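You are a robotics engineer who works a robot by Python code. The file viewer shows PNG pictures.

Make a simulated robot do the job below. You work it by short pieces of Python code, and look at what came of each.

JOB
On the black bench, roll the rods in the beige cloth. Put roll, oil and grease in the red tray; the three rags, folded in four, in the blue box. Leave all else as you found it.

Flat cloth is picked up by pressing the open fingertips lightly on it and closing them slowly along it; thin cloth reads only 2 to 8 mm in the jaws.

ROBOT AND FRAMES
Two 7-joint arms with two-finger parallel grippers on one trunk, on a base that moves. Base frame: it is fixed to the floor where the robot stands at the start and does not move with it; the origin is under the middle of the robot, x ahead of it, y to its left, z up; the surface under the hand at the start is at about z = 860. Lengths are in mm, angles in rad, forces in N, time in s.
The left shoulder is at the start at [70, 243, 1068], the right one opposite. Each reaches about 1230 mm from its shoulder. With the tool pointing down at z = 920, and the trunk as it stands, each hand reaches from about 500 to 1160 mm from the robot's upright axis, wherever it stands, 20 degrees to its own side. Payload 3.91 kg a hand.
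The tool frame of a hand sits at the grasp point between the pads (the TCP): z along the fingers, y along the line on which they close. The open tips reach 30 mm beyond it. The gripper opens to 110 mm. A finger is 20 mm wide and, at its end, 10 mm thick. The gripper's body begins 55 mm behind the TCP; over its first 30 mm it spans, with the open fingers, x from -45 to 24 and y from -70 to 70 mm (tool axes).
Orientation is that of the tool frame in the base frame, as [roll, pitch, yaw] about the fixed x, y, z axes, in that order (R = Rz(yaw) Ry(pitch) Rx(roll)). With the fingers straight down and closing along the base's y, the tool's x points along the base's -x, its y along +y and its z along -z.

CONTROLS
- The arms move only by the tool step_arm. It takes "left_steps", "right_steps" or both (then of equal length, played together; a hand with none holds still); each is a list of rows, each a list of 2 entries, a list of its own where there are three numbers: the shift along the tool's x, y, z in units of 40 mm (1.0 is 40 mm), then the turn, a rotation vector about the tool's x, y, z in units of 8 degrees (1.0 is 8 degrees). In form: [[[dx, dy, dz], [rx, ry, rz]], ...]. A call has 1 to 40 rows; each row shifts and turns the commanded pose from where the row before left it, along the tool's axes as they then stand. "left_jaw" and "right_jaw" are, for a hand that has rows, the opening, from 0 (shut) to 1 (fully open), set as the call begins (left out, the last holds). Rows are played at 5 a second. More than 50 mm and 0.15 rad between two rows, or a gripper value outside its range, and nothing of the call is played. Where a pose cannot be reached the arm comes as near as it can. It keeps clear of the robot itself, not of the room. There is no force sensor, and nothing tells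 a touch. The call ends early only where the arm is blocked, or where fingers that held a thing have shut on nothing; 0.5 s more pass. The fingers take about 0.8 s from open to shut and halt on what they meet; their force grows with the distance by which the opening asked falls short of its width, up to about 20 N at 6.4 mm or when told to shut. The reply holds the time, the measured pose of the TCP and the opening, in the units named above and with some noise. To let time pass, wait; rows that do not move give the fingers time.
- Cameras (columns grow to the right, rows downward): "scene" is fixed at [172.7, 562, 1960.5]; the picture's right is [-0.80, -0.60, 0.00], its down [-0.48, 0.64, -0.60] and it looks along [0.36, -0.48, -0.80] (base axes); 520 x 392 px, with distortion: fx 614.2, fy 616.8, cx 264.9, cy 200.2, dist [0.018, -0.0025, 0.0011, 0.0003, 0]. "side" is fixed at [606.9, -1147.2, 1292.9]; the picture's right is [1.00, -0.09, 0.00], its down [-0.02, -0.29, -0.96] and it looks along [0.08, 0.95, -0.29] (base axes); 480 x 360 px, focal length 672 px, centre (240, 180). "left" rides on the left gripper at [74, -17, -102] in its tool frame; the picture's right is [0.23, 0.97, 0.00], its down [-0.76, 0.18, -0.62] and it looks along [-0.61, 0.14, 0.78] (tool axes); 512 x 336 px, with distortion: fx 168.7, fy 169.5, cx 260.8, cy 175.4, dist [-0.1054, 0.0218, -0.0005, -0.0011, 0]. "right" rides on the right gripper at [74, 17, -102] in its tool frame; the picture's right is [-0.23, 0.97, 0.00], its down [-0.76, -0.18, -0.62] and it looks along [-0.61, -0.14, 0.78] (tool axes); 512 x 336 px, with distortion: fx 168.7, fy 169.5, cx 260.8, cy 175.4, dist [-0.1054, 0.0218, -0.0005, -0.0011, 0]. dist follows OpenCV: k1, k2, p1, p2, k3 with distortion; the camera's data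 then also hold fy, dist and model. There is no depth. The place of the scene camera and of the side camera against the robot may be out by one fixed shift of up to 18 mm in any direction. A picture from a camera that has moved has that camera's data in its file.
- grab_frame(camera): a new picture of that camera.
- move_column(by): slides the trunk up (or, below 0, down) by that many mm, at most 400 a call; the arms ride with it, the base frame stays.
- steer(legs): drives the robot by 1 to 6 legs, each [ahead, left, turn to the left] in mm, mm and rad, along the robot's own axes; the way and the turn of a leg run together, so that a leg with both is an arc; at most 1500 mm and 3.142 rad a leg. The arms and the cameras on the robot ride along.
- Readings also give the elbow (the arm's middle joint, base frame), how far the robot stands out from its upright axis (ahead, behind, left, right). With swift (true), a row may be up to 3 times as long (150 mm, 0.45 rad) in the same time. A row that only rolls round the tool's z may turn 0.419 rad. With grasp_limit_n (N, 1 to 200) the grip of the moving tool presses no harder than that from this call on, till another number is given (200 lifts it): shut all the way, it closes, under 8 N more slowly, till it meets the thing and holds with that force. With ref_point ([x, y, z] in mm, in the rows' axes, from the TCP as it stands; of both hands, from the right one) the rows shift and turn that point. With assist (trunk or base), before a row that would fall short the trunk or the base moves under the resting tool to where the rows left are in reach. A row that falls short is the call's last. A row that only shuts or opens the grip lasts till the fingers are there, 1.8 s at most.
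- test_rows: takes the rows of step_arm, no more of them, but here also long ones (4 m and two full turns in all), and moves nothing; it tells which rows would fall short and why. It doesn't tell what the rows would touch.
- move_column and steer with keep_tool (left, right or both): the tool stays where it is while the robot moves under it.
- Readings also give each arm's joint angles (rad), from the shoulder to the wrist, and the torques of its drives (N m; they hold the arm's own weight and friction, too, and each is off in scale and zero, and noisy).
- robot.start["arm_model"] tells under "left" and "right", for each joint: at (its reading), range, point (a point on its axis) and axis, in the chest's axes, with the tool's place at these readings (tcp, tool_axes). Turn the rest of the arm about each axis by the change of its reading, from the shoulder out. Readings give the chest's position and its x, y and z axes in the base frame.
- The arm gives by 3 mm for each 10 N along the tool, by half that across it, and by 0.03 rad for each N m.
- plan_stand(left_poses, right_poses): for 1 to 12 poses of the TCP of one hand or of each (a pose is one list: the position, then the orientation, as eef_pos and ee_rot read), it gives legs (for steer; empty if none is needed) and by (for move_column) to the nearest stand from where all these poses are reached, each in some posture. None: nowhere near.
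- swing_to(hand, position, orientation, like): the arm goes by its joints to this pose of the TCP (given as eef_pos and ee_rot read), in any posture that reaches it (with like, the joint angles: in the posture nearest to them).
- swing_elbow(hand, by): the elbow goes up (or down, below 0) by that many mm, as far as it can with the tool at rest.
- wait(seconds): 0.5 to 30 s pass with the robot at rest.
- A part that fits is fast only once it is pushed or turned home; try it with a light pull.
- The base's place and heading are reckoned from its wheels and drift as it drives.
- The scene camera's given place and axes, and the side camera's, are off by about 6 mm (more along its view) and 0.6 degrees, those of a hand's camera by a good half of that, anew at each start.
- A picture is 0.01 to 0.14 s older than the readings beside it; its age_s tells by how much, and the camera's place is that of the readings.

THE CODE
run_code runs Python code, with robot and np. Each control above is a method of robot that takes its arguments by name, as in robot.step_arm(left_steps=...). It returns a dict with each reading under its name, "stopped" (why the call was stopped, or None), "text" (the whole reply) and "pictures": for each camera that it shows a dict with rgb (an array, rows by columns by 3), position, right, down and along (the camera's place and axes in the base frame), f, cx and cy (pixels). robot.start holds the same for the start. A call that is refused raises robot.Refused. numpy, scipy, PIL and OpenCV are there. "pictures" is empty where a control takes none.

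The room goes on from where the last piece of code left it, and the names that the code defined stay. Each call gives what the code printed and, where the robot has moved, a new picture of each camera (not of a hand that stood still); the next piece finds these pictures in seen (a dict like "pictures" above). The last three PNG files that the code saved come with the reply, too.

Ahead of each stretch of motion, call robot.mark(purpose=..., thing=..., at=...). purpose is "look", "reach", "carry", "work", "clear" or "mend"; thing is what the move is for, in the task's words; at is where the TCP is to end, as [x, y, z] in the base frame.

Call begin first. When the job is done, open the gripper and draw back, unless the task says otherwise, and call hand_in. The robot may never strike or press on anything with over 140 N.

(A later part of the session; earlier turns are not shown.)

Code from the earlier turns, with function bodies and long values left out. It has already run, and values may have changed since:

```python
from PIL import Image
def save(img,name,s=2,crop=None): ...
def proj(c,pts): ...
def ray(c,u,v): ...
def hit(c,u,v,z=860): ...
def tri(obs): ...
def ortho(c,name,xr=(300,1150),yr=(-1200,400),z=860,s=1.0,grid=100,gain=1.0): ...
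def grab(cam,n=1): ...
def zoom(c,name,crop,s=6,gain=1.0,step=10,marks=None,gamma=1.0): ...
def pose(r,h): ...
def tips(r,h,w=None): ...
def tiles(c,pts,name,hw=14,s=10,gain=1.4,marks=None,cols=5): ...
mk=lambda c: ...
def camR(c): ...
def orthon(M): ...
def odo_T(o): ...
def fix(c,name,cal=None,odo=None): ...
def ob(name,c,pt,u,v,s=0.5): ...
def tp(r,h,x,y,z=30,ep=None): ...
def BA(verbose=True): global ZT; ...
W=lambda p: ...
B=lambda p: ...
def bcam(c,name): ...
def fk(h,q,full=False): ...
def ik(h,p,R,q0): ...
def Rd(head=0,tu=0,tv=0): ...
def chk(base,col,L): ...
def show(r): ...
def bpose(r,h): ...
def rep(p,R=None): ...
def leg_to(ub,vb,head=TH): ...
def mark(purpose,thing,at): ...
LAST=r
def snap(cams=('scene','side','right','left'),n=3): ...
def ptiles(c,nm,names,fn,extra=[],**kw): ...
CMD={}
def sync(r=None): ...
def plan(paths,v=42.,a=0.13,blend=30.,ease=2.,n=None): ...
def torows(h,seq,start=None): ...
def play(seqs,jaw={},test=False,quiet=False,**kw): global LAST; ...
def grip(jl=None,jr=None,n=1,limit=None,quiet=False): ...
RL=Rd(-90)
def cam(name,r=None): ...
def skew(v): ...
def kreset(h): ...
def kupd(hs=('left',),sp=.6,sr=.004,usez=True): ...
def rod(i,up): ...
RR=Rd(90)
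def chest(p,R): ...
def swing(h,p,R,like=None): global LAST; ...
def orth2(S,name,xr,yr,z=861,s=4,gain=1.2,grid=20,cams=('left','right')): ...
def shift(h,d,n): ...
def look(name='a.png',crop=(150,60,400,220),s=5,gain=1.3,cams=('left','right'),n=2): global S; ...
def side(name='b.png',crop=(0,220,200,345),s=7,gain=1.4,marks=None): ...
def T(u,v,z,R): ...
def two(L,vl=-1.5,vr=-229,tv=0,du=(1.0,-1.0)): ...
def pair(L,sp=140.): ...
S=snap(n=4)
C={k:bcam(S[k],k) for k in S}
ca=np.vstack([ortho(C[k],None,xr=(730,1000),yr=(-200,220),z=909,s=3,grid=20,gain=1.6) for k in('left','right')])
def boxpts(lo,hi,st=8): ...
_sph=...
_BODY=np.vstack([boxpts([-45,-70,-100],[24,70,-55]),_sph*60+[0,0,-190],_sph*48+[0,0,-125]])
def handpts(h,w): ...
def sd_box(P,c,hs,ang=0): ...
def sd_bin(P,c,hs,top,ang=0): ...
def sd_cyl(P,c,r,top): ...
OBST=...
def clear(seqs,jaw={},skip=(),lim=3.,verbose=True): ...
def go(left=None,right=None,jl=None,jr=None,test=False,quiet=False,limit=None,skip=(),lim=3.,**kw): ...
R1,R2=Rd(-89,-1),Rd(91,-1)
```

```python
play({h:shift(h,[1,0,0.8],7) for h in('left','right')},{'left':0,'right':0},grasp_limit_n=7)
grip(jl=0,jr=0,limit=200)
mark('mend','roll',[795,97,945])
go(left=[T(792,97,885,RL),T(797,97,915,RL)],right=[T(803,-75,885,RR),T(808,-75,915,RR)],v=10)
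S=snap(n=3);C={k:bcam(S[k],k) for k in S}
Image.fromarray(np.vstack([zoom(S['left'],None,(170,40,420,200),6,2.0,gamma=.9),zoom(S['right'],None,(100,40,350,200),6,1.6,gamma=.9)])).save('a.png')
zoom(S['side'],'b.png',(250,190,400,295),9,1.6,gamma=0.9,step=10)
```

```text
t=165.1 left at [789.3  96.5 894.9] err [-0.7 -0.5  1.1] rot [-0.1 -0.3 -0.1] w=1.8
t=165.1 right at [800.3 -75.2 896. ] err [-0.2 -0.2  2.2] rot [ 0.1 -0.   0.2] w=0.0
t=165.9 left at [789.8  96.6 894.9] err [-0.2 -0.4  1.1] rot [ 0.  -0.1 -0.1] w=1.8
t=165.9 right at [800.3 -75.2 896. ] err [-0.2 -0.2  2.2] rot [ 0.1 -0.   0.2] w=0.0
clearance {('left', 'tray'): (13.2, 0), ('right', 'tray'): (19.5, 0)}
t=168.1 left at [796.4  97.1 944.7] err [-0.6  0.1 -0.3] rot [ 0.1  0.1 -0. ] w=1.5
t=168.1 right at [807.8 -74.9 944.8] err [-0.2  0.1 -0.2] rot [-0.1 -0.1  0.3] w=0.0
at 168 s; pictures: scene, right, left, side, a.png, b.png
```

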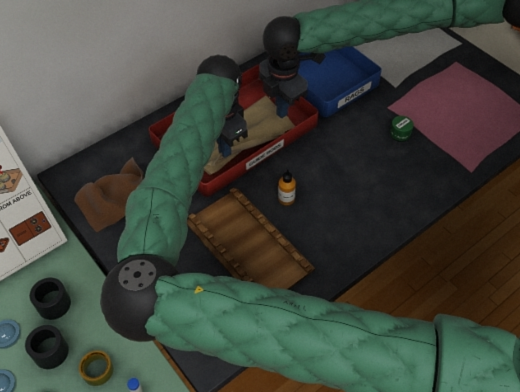

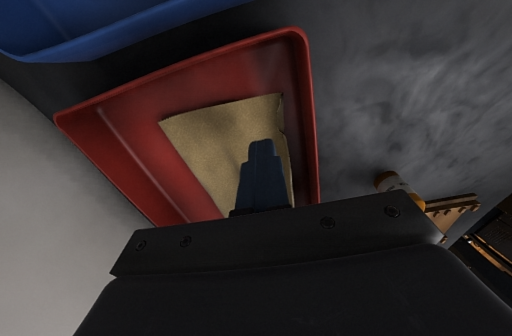

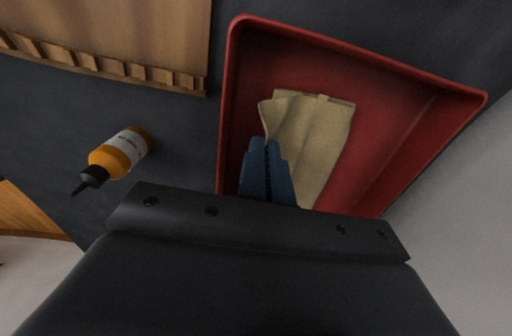

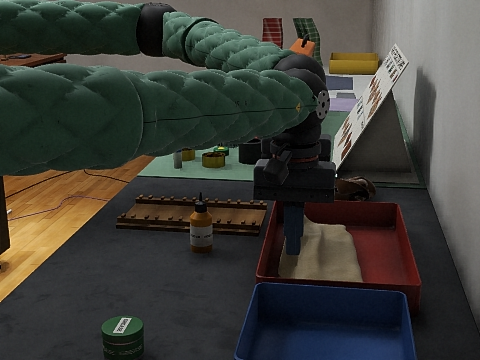

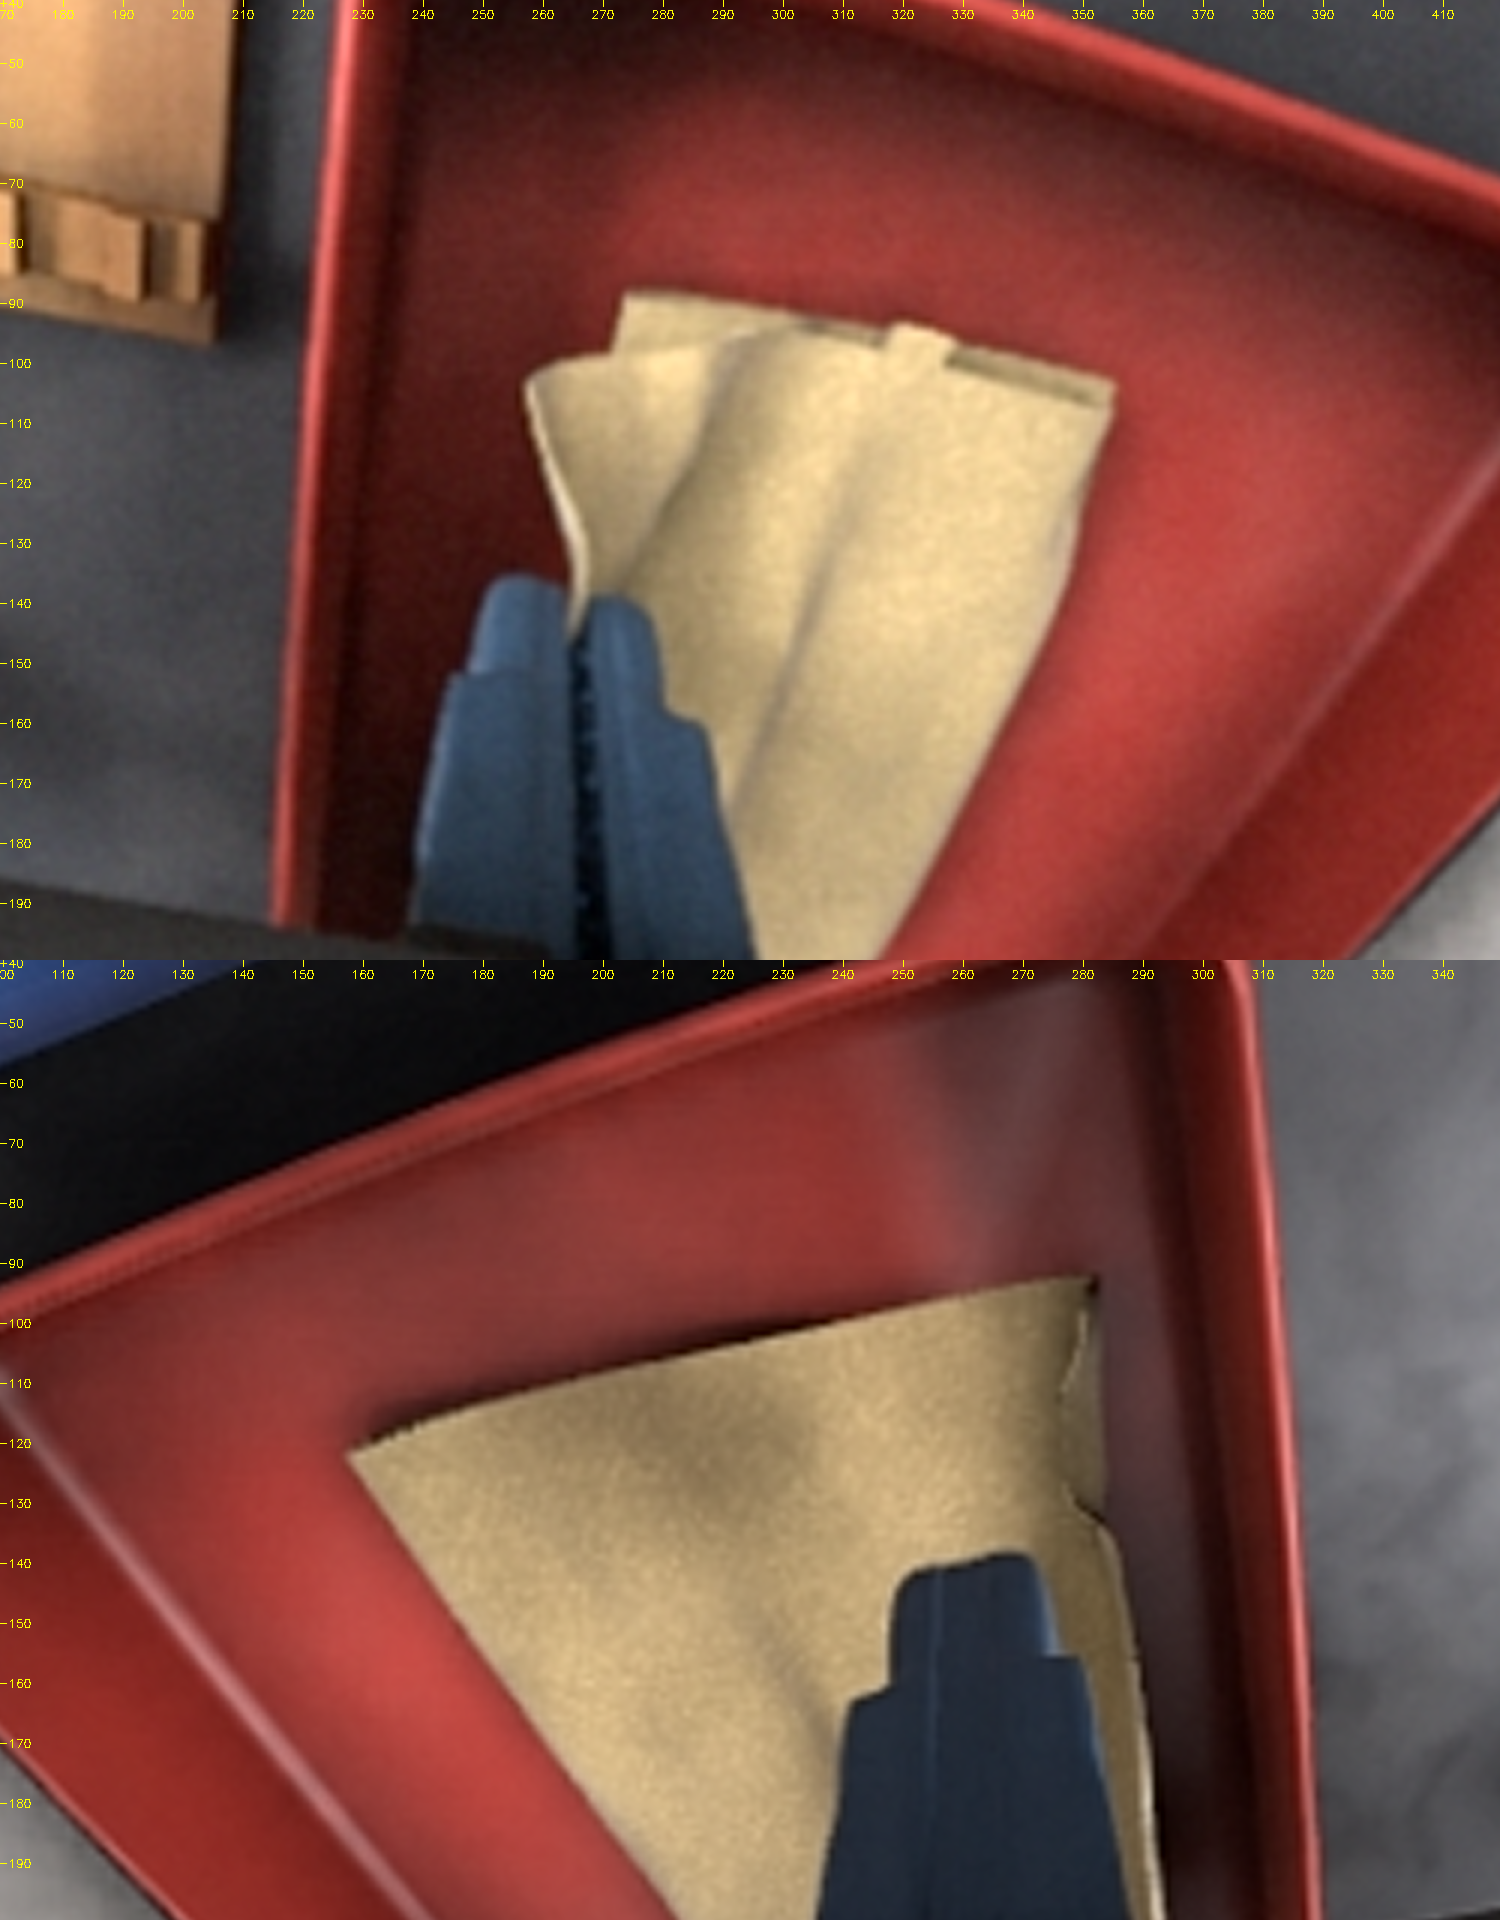

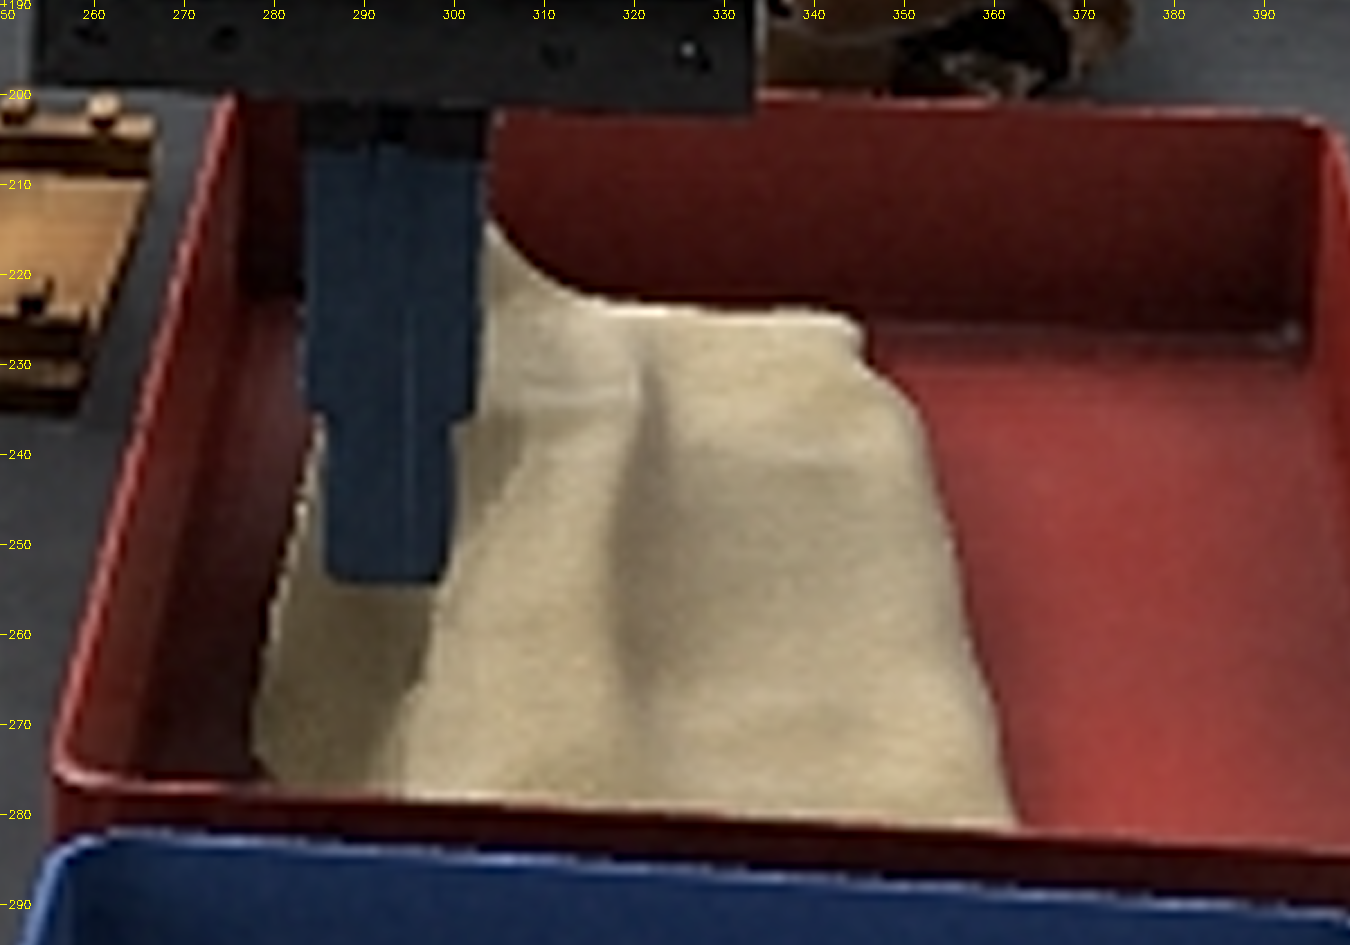

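```python
import inspect
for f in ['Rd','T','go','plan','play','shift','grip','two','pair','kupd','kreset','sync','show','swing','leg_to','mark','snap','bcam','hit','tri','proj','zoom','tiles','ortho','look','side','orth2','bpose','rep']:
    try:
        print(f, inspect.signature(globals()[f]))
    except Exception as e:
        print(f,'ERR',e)
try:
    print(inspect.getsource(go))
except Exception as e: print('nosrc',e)
print(OBST)
print(CMD)
```

```text
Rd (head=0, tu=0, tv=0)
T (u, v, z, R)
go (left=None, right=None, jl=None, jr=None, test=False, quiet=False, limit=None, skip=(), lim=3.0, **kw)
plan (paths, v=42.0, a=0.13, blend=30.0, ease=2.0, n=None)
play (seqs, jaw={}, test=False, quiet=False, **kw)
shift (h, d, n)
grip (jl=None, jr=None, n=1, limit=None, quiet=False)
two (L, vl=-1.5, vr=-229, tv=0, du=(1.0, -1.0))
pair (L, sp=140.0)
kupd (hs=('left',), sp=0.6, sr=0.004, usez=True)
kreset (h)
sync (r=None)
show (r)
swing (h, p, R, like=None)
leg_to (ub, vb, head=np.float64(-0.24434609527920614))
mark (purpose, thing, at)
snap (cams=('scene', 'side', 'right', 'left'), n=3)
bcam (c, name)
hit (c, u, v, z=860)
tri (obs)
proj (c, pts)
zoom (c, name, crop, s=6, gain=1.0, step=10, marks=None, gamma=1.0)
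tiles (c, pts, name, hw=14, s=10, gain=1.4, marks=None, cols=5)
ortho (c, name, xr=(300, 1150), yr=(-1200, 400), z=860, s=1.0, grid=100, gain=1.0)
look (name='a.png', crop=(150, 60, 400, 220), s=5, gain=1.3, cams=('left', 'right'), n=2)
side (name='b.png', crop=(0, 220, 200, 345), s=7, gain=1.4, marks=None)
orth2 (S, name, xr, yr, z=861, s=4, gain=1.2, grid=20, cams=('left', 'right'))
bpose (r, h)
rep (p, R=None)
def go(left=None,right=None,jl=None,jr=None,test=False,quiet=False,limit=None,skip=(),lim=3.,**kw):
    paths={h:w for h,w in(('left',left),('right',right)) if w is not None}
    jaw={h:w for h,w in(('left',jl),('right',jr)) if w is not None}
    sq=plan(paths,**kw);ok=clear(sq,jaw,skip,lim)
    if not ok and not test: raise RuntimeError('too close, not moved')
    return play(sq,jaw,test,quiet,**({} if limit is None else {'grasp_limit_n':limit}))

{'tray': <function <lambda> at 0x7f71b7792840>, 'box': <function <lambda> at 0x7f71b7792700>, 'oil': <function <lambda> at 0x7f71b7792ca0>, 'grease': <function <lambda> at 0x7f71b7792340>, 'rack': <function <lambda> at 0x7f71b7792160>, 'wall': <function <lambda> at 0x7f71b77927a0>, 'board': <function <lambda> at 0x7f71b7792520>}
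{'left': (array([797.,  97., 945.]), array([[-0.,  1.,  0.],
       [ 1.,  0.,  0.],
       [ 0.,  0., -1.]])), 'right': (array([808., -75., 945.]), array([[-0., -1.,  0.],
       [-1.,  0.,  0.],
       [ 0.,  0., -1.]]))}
at 168 s; pictures: none, as the robot has not moved
```

```python
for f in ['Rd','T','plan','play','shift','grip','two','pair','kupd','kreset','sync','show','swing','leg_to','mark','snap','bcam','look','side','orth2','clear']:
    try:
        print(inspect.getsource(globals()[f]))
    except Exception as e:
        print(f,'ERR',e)
look('a.png',crop=(150,40,400,240),s=4)
side('b.png',crop=(0,200,240,345),s=5)
c=bcam(S['scene'],'scene');zoom(c,'c.png',(0,0,520,392),s=2,step=50)
```

```text
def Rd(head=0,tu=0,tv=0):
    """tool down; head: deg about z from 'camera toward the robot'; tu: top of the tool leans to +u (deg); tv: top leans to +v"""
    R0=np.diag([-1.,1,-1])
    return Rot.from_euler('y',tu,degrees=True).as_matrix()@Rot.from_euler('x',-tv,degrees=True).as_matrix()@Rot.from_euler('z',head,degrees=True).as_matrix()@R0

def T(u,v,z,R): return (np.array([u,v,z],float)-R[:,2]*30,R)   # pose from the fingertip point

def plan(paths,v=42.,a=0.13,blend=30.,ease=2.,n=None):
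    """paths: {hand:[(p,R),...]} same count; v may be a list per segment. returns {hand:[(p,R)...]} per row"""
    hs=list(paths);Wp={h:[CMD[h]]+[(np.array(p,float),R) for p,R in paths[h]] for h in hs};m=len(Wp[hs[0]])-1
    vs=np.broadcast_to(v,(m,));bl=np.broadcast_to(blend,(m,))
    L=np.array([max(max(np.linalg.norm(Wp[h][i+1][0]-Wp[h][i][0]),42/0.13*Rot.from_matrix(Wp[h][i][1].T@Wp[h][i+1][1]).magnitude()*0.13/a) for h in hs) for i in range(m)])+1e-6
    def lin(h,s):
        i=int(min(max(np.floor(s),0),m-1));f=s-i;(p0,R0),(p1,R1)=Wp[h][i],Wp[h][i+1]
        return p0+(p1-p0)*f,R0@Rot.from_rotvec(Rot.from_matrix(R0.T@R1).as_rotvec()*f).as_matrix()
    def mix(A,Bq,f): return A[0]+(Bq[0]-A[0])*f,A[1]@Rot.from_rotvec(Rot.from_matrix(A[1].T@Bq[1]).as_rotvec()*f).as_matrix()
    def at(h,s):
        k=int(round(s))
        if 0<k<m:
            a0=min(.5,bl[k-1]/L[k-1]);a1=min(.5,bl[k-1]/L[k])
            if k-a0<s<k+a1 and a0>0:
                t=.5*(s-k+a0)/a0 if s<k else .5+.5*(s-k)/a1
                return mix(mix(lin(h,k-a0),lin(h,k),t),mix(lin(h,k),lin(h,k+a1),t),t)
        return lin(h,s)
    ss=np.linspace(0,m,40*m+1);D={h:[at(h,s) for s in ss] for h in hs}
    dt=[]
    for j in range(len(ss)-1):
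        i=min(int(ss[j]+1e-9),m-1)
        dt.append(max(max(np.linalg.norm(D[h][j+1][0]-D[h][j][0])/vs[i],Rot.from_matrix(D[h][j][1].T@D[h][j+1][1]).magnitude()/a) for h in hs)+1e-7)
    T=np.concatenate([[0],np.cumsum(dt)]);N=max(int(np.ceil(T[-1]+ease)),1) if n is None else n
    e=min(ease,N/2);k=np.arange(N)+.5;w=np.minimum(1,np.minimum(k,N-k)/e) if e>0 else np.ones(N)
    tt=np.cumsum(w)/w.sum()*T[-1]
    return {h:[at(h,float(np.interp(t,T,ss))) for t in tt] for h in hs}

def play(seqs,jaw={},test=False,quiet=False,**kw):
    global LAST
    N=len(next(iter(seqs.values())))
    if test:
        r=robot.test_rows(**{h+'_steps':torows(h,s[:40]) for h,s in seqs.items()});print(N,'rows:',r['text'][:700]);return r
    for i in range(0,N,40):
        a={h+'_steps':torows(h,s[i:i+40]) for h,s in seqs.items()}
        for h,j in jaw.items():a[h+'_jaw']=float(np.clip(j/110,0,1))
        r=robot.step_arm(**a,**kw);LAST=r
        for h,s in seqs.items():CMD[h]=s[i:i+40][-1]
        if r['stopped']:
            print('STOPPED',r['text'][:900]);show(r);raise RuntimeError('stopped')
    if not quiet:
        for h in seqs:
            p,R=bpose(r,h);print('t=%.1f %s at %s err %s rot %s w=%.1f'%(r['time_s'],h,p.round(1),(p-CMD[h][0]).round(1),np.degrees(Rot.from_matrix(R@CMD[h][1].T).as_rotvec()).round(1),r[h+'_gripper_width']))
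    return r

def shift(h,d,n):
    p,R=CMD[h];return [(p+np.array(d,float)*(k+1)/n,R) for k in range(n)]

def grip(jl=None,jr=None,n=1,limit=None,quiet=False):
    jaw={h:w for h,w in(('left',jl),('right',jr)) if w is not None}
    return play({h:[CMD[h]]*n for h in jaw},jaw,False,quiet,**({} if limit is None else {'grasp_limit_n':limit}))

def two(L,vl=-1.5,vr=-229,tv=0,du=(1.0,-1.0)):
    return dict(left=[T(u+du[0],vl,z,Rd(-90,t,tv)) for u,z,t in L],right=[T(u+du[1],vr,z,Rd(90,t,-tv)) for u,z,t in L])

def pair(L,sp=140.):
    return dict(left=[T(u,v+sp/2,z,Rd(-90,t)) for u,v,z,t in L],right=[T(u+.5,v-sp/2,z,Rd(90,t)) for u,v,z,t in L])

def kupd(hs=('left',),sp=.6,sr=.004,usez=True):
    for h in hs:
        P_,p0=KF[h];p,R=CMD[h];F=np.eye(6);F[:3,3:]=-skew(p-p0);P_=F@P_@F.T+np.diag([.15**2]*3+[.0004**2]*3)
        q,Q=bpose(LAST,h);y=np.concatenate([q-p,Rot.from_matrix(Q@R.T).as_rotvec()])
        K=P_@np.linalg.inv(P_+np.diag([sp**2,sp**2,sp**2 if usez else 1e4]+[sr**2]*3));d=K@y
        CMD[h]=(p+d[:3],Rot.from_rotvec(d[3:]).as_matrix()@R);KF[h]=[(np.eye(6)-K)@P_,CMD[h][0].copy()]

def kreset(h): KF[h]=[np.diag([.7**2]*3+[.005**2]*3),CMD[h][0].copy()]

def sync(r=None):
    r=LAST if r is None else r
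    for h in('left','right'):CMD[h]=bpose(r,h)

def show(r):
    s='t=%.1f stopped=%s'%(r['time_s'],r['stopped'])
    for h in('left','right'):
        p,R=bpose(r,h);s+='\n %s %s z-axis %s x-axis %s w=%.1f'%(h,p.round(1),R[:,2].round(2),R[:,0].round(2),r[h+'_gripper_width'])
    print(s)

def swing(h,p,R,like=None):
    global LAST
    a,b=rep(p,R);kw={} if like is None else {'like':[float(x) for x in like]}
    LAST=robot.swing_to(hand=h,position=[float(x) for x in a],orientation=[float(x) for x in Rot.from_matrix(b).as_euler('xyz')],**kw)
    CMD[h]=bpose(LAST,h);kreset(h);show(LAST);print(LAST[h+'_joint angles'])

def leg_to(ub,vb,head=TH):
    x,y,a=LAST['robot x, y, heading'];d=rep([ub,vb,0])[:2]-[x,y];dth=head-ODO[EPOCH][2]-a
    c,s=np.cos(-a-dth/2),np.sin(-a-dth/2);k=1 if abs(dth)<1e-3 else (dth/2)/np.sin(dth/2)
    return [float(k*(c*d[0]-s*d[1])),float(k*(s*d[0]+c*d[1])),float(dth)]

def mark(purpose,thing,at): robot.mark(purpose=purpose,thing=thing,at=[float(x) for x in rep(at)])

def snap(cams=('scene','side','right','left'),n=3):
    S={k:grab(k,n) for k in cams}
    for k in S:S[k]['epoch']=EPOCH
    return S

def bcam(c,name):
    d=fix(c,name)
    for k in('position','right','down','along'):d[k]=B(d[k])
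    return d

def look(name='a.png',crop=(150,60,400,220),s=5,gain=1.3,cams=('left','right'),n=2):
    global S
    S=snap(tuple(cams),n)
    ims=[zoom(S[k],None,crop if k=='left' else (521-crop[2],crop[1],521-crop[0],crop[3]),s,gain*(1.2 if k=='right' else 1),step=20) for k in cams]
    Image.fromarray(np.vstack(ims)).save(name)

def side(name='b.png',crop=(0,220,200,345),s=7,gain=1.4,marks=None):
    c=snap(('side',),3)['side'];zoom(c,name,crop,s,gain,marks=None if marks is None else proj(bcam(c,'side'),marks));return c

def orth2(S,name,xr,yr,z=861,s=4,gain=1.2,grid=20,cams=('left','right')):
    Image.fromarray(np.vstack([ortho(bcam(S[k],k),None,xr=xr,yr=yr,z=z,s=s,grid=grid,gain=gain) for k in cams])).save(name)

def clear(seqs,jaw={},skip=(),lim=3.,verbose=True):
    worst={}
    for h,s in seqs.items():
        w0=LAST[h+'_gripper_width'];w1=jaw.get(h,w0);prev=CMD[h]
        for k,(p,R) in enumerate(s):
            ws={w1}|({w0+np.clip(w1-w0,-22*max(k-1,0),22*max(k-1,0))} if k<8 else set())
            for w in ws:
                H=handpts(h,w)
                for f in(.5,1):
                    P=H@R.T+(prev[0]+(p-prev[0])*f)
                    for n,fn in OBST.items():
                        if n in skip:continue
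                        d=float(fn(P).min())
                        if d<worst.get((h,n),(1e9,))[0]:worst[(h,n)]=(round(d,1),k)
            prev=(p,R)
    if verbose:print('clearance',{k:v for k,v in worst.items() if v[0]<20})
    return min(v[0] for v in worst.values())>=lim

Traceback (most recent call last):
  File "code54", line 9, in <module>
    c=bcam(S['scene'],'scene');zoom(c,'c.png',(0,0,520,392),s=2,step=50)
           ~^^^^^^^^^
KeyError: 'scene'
at 168 s; pictures: a.png, b.png
```

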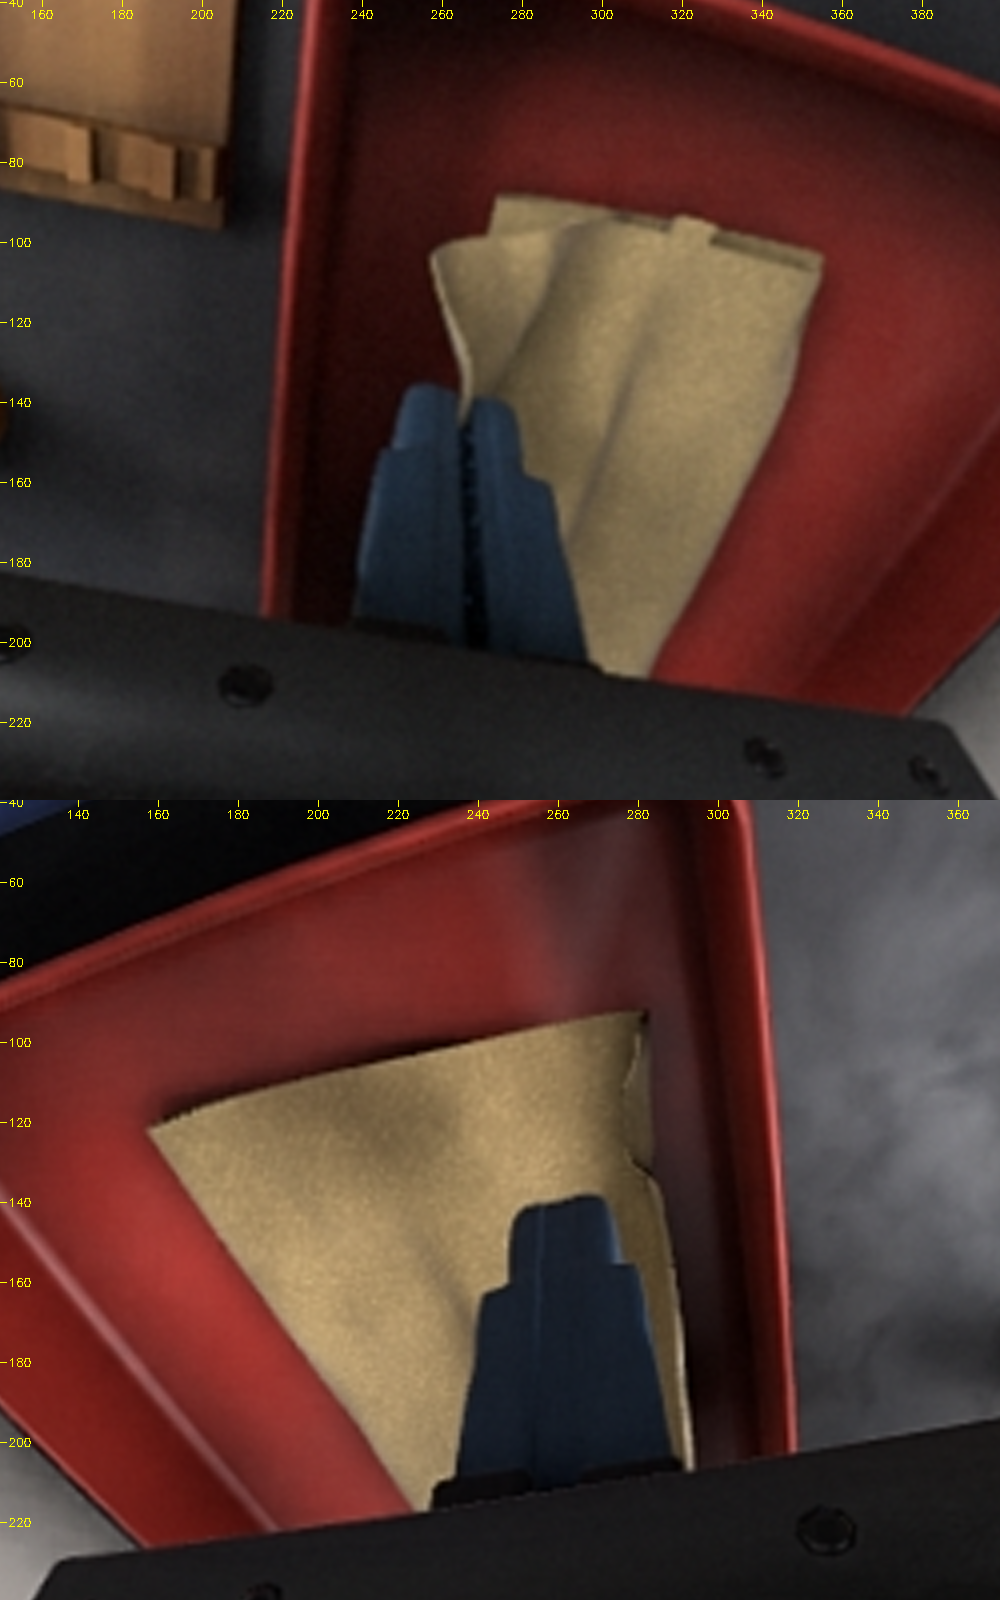

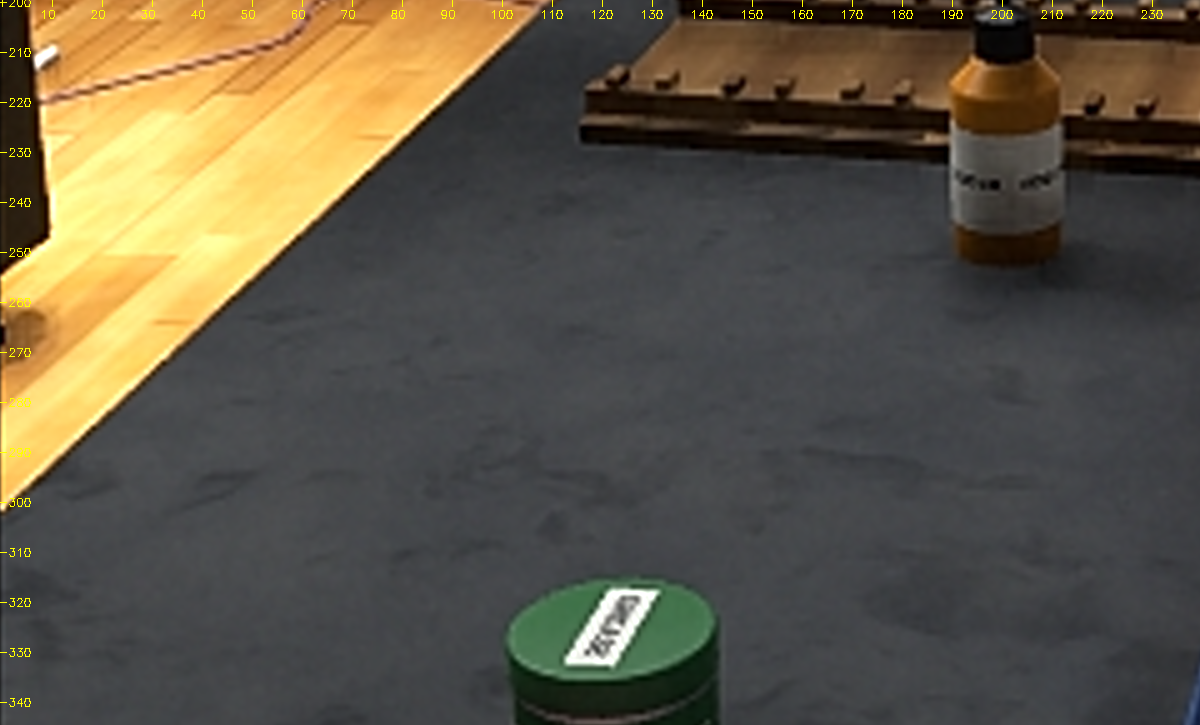

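```python
S=snap(n=3)
zoom(S['scene'],'c.png',(0,0,520,392),s=2,step=50)
zoom(S['side'],'b.png',(230,130,480,290),s=5,gain=1.4,step=20)
orth2(S,'a.png',(740,1000),(-170,200),z=866,s=3)
```

```text
at 168 s; pictures: c.png, b.png, a.png
```

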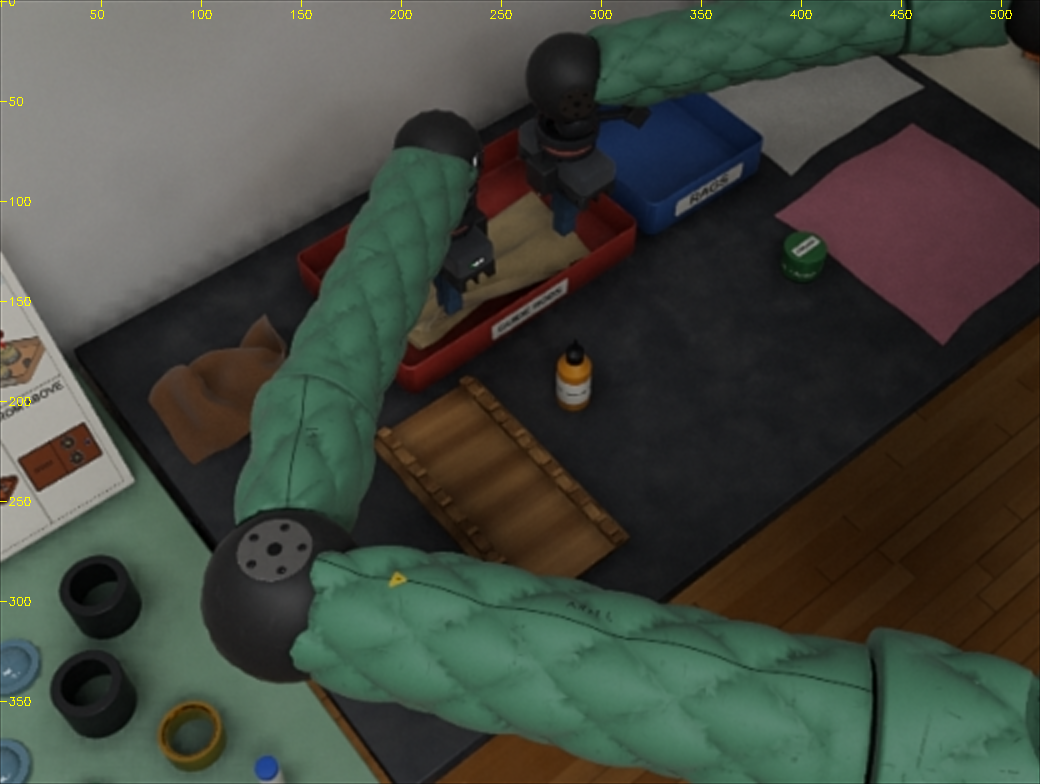

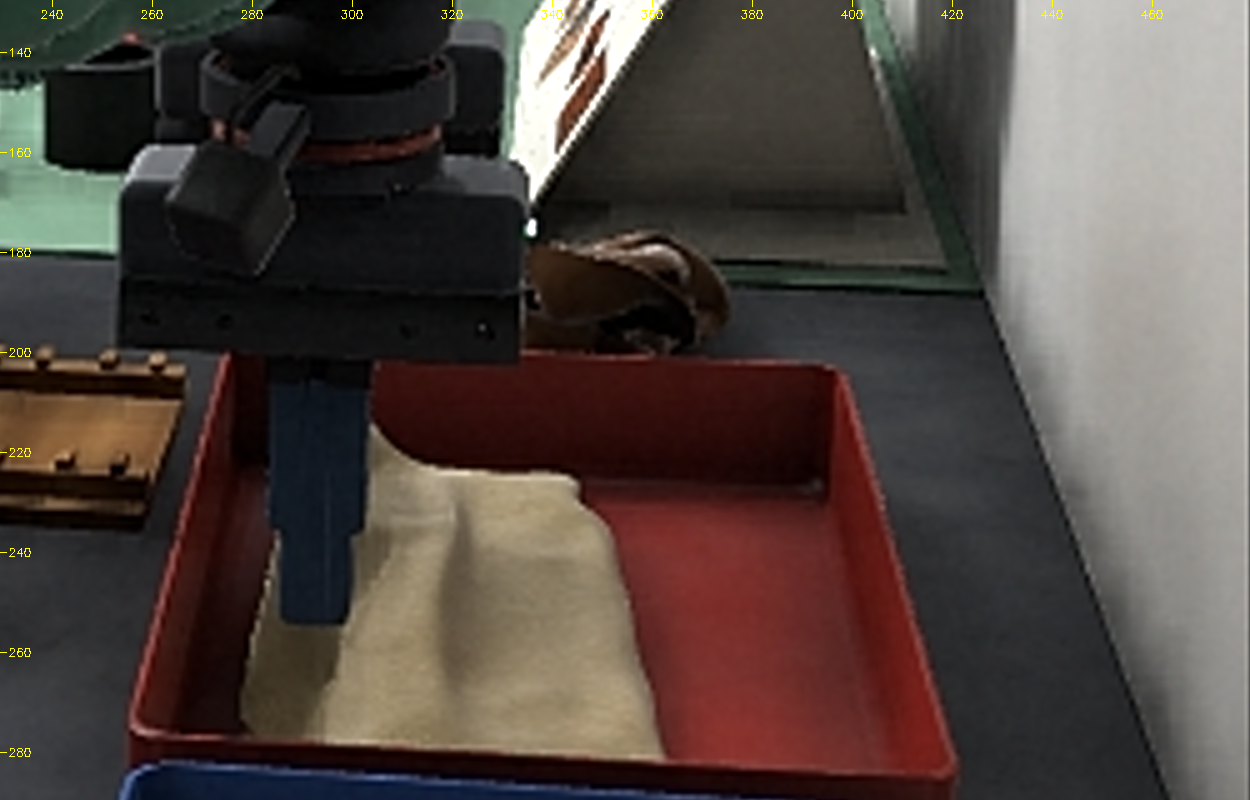

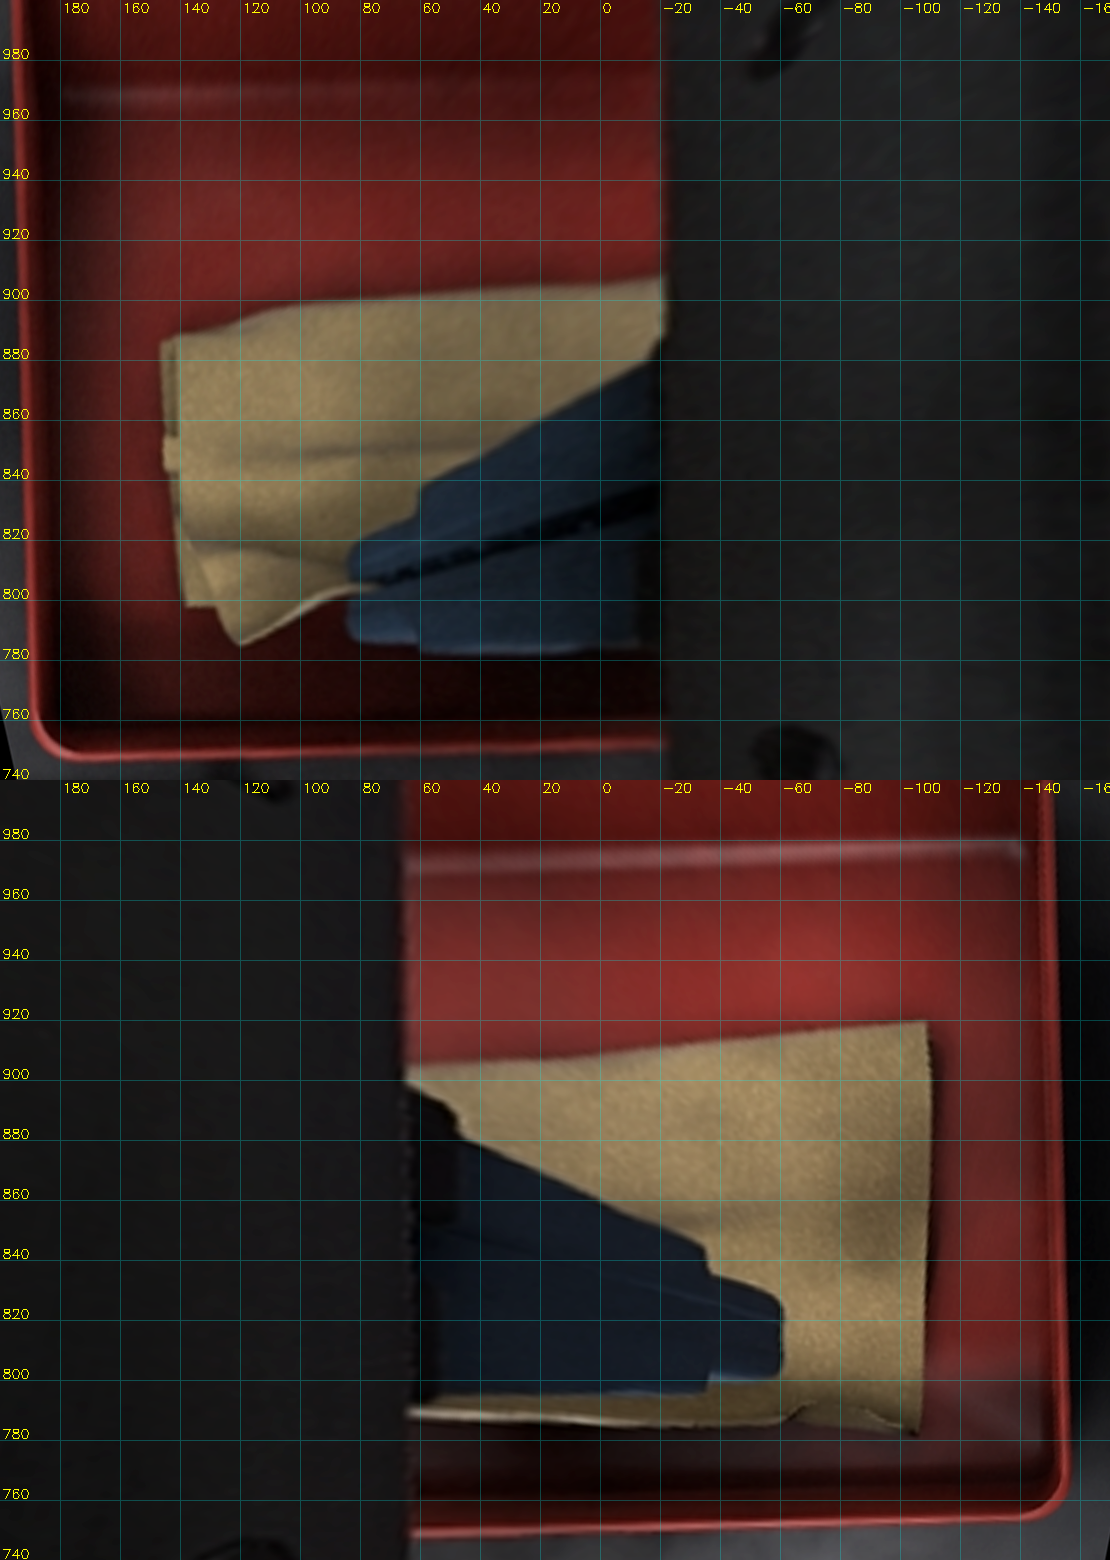

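```python
cs=bcam(S['side'],'side');cr=bcam(S['right'],'right');cc=bcam(S['scene'],'scene')
zoom(S['side'],'b.png',(265,215,335,285),s=14,gain=1.8,step=5)
zoom(S['right'],'a.png',(250,85,320,215),s=9,gain=1.6,step=5)
zoom(S['scene'],'c.png',(200,85,320,185),s=9,gain=1.6,step=10)
```

```text
at 168 s; pictures: b.png, a.png, c.png
```

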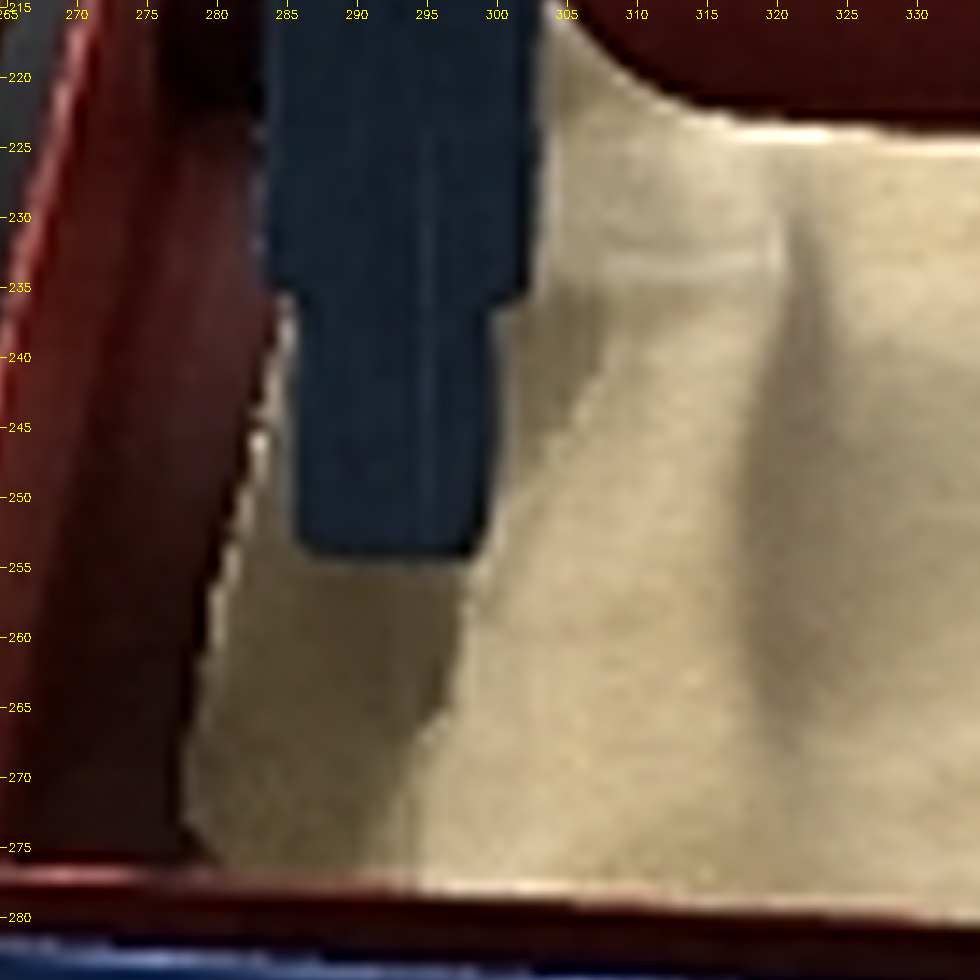

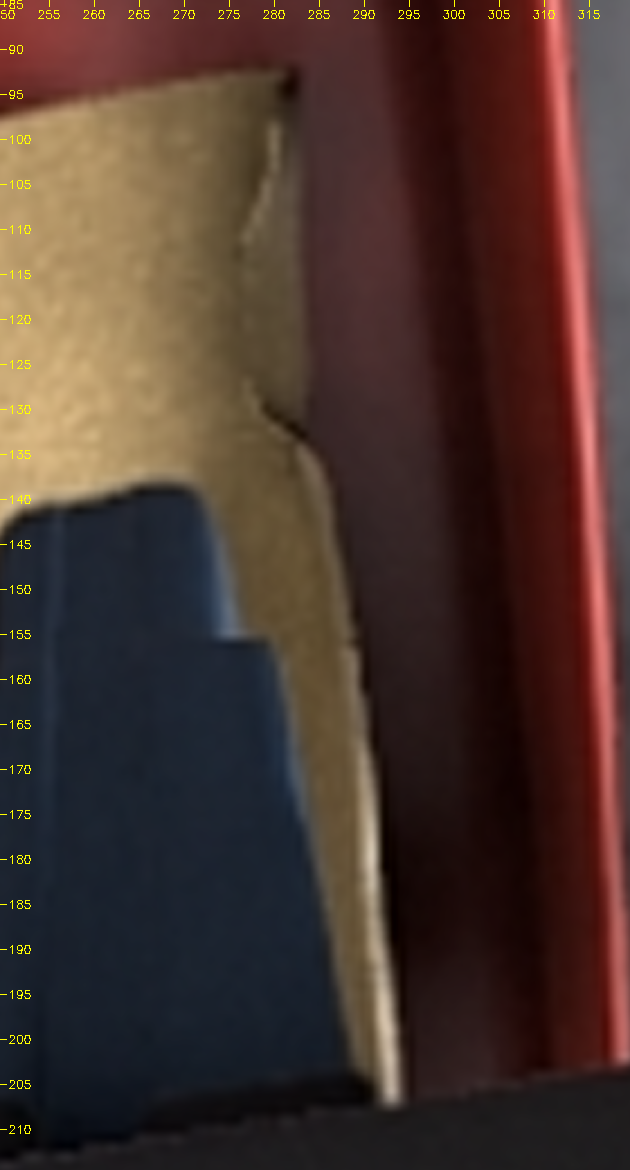

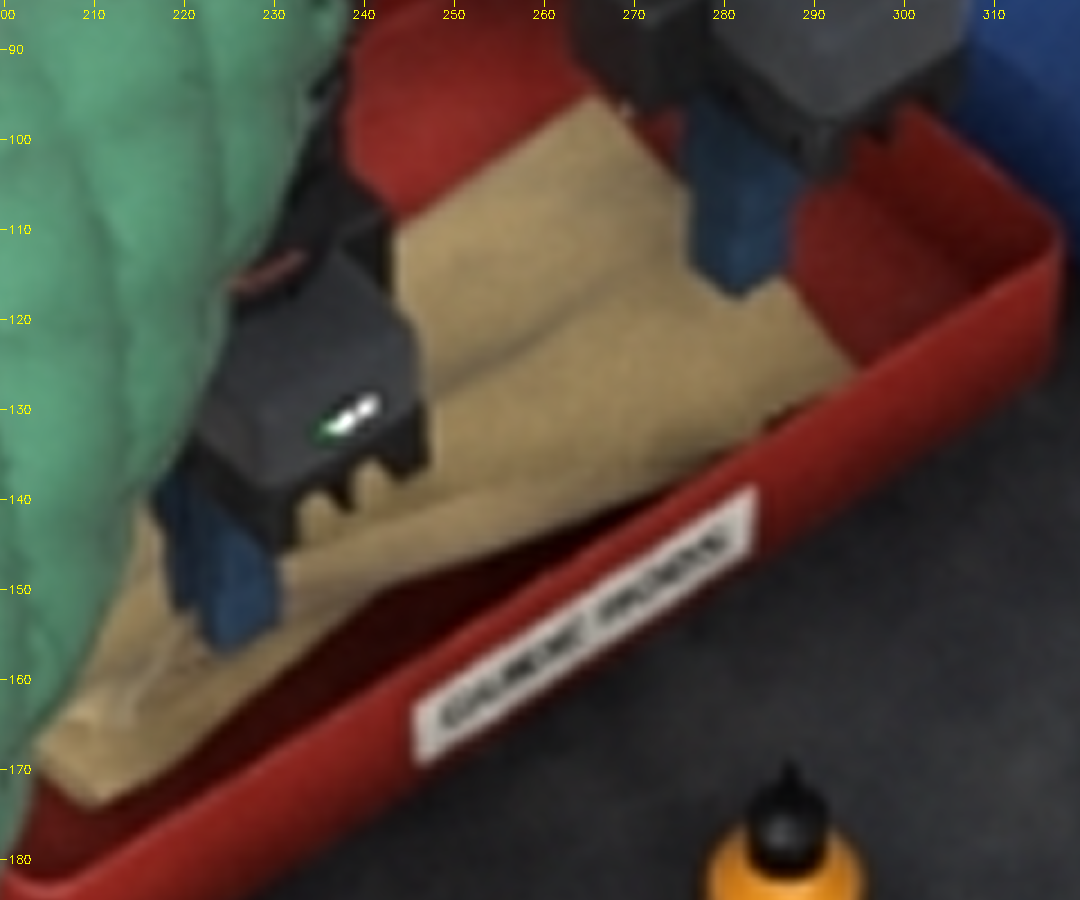

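```python
def curve_tri(c1,pts1,c2,pts2,zs=np.arange(860,960,.25)):
    P2=np.array(pts2,float);D=np.vstack([P2[i]+(P2[i+1]-P2[i])*t for i in range(len(P2)-1) for t in np.linspace(0,1,40)])
    for u,v in pts1:
        X=np.array([hit(c1,u,v,z) for z in zs]);q=proj(c2,X)
        d=np.linalg.norm(q[:,None]-D[None],axis=2).min(1);k=d.argmin();print((u,v),X[k].round(1),round(d[k],2))
curve_tri(cr,[(283,133),(285.5,137),(288,150),(290,170),(291.5,190),(293,205)],cs,[(281,277),(277.8,272),(280,258),(283,246),(285,237)])
print('--')
curve_tri(cr,[(283,133),(285.5,137),(288,150),(290,170),(291.5,190),(293,205)],cc,[(283,133),(275,135.5),(262,138),(250,141),(240,144)])
curve_tri(cr,[(283,133),(285.5,137),(288,150),(290,170),(291.5,190),(293,205)],cc,[(283,133),(272,139),(255,145.5),(241,151)])
print(hit(cr,282,92,864),hit(cr,283,130,864))
```

```text
(283, 133) [788.7 -79.6 900.8] 0.02
(285.5, 137) [786.3 -67.9 886.2] 0.04
(288, 150) [785.8 -53.1 887.2] 0.01
(290, 170) [787.3 -34.4 897.2] 0.04
(291.5, 190) [789.4 -15.3 908. ] 0.03
(293, 205) [790.   19.2 899.8] 1.79
--
(283, 133) [787.6 -65.6 871.2] 0.6
(285.5, 137) [785.8 -62.5 875.5] 0.09
(288, 150) [785.5 -49.2 880.8] 0.07
(290, 170) [786.9 -27.  887.8] 0.13
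(291.5, 190) [789.   -4.5 897. ] 0.12
(293, 205) [790.1  15.1 903.2] 0.09
(283, 133) [787.6 -65.6 871.2] 0.6
(285.5, 137) [785.8 -62.5 875.5] 0.09
(288, 150) [785.3 -47.2 877.5] 0.04
(290, 170) [786.5 -20.6 879.5] 0.09
(291.5, 190) [788.6   7.8 884.5] 0.04
(293, 205) [789.7  31.8 889. ] 0.02
[ 781.63 -105.61  864.  ] [786.75 -65.74 864.  ]
at 168 s; pictures: none, as the robot has not moved
```

```python
R4=Rd(90,4)
mark('mend','beige cloth',(795,-48,898))
go(right=[T(794.5,-50,900,R4),T(793,-48,868,R4)],jr=26,v=[20,14],blend=10,ease=1.5)
look('a.png',crop=(190,70,330,200),s=6,cams=('right',))
side('b.png',crop=(255,200,375,290),s=8,gain=1.7)
```

```text
clearance {('right', 'tray'): (1.6, 5)}
Traceback (most recent call last):
  File "code58", line 4, in <module>
    go(right=[T(794.5,-50,900,R4),T(793,-48,868,R4)],jr=26,v=[20,14],blend=10,ease=1.5)
    ~~^^^^^^^^^^^^^^^^^^^^^^^^^^^^^^^^^^^^^^^^^^^^^^^^^^^^^^^^^^^^^^^^^^^^^^^^^^^^^^^^^
  File "code51", line 44, in go
    if not ok and not test: raise RuntimeError('too close, not moved')
                            ^^^^^^^^^^^^^^^^^^^^^^^^^^^^^^^^^^^^^^^^^^
RuntimeError: too close, not moved
at 168 s; pictures: none, as the robot has not moved
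```

```python
R4=Rd(90,8)
go(right=[T(798,-50,900,R4),T(793.5,-48,868,R4)],jr=26,v=[20,14],blend=10,ease=1.5)
look('a.png',crop=(190,70,330,200),s=6,cams=('right',))
side('b.png',crop=(255,200,375,290),s=8,gain=1.7)
```

```text
clearance {('right', 'tray'): (4.0, 5)}
t=169.7 right at [797.6 -47.8 898.8] err [-0.1  0.2  1.1] rot [-0.3 -0.2 -0.1] w=26.0
at 170 s; pictures: scene, right, side, a.png, b.png
```

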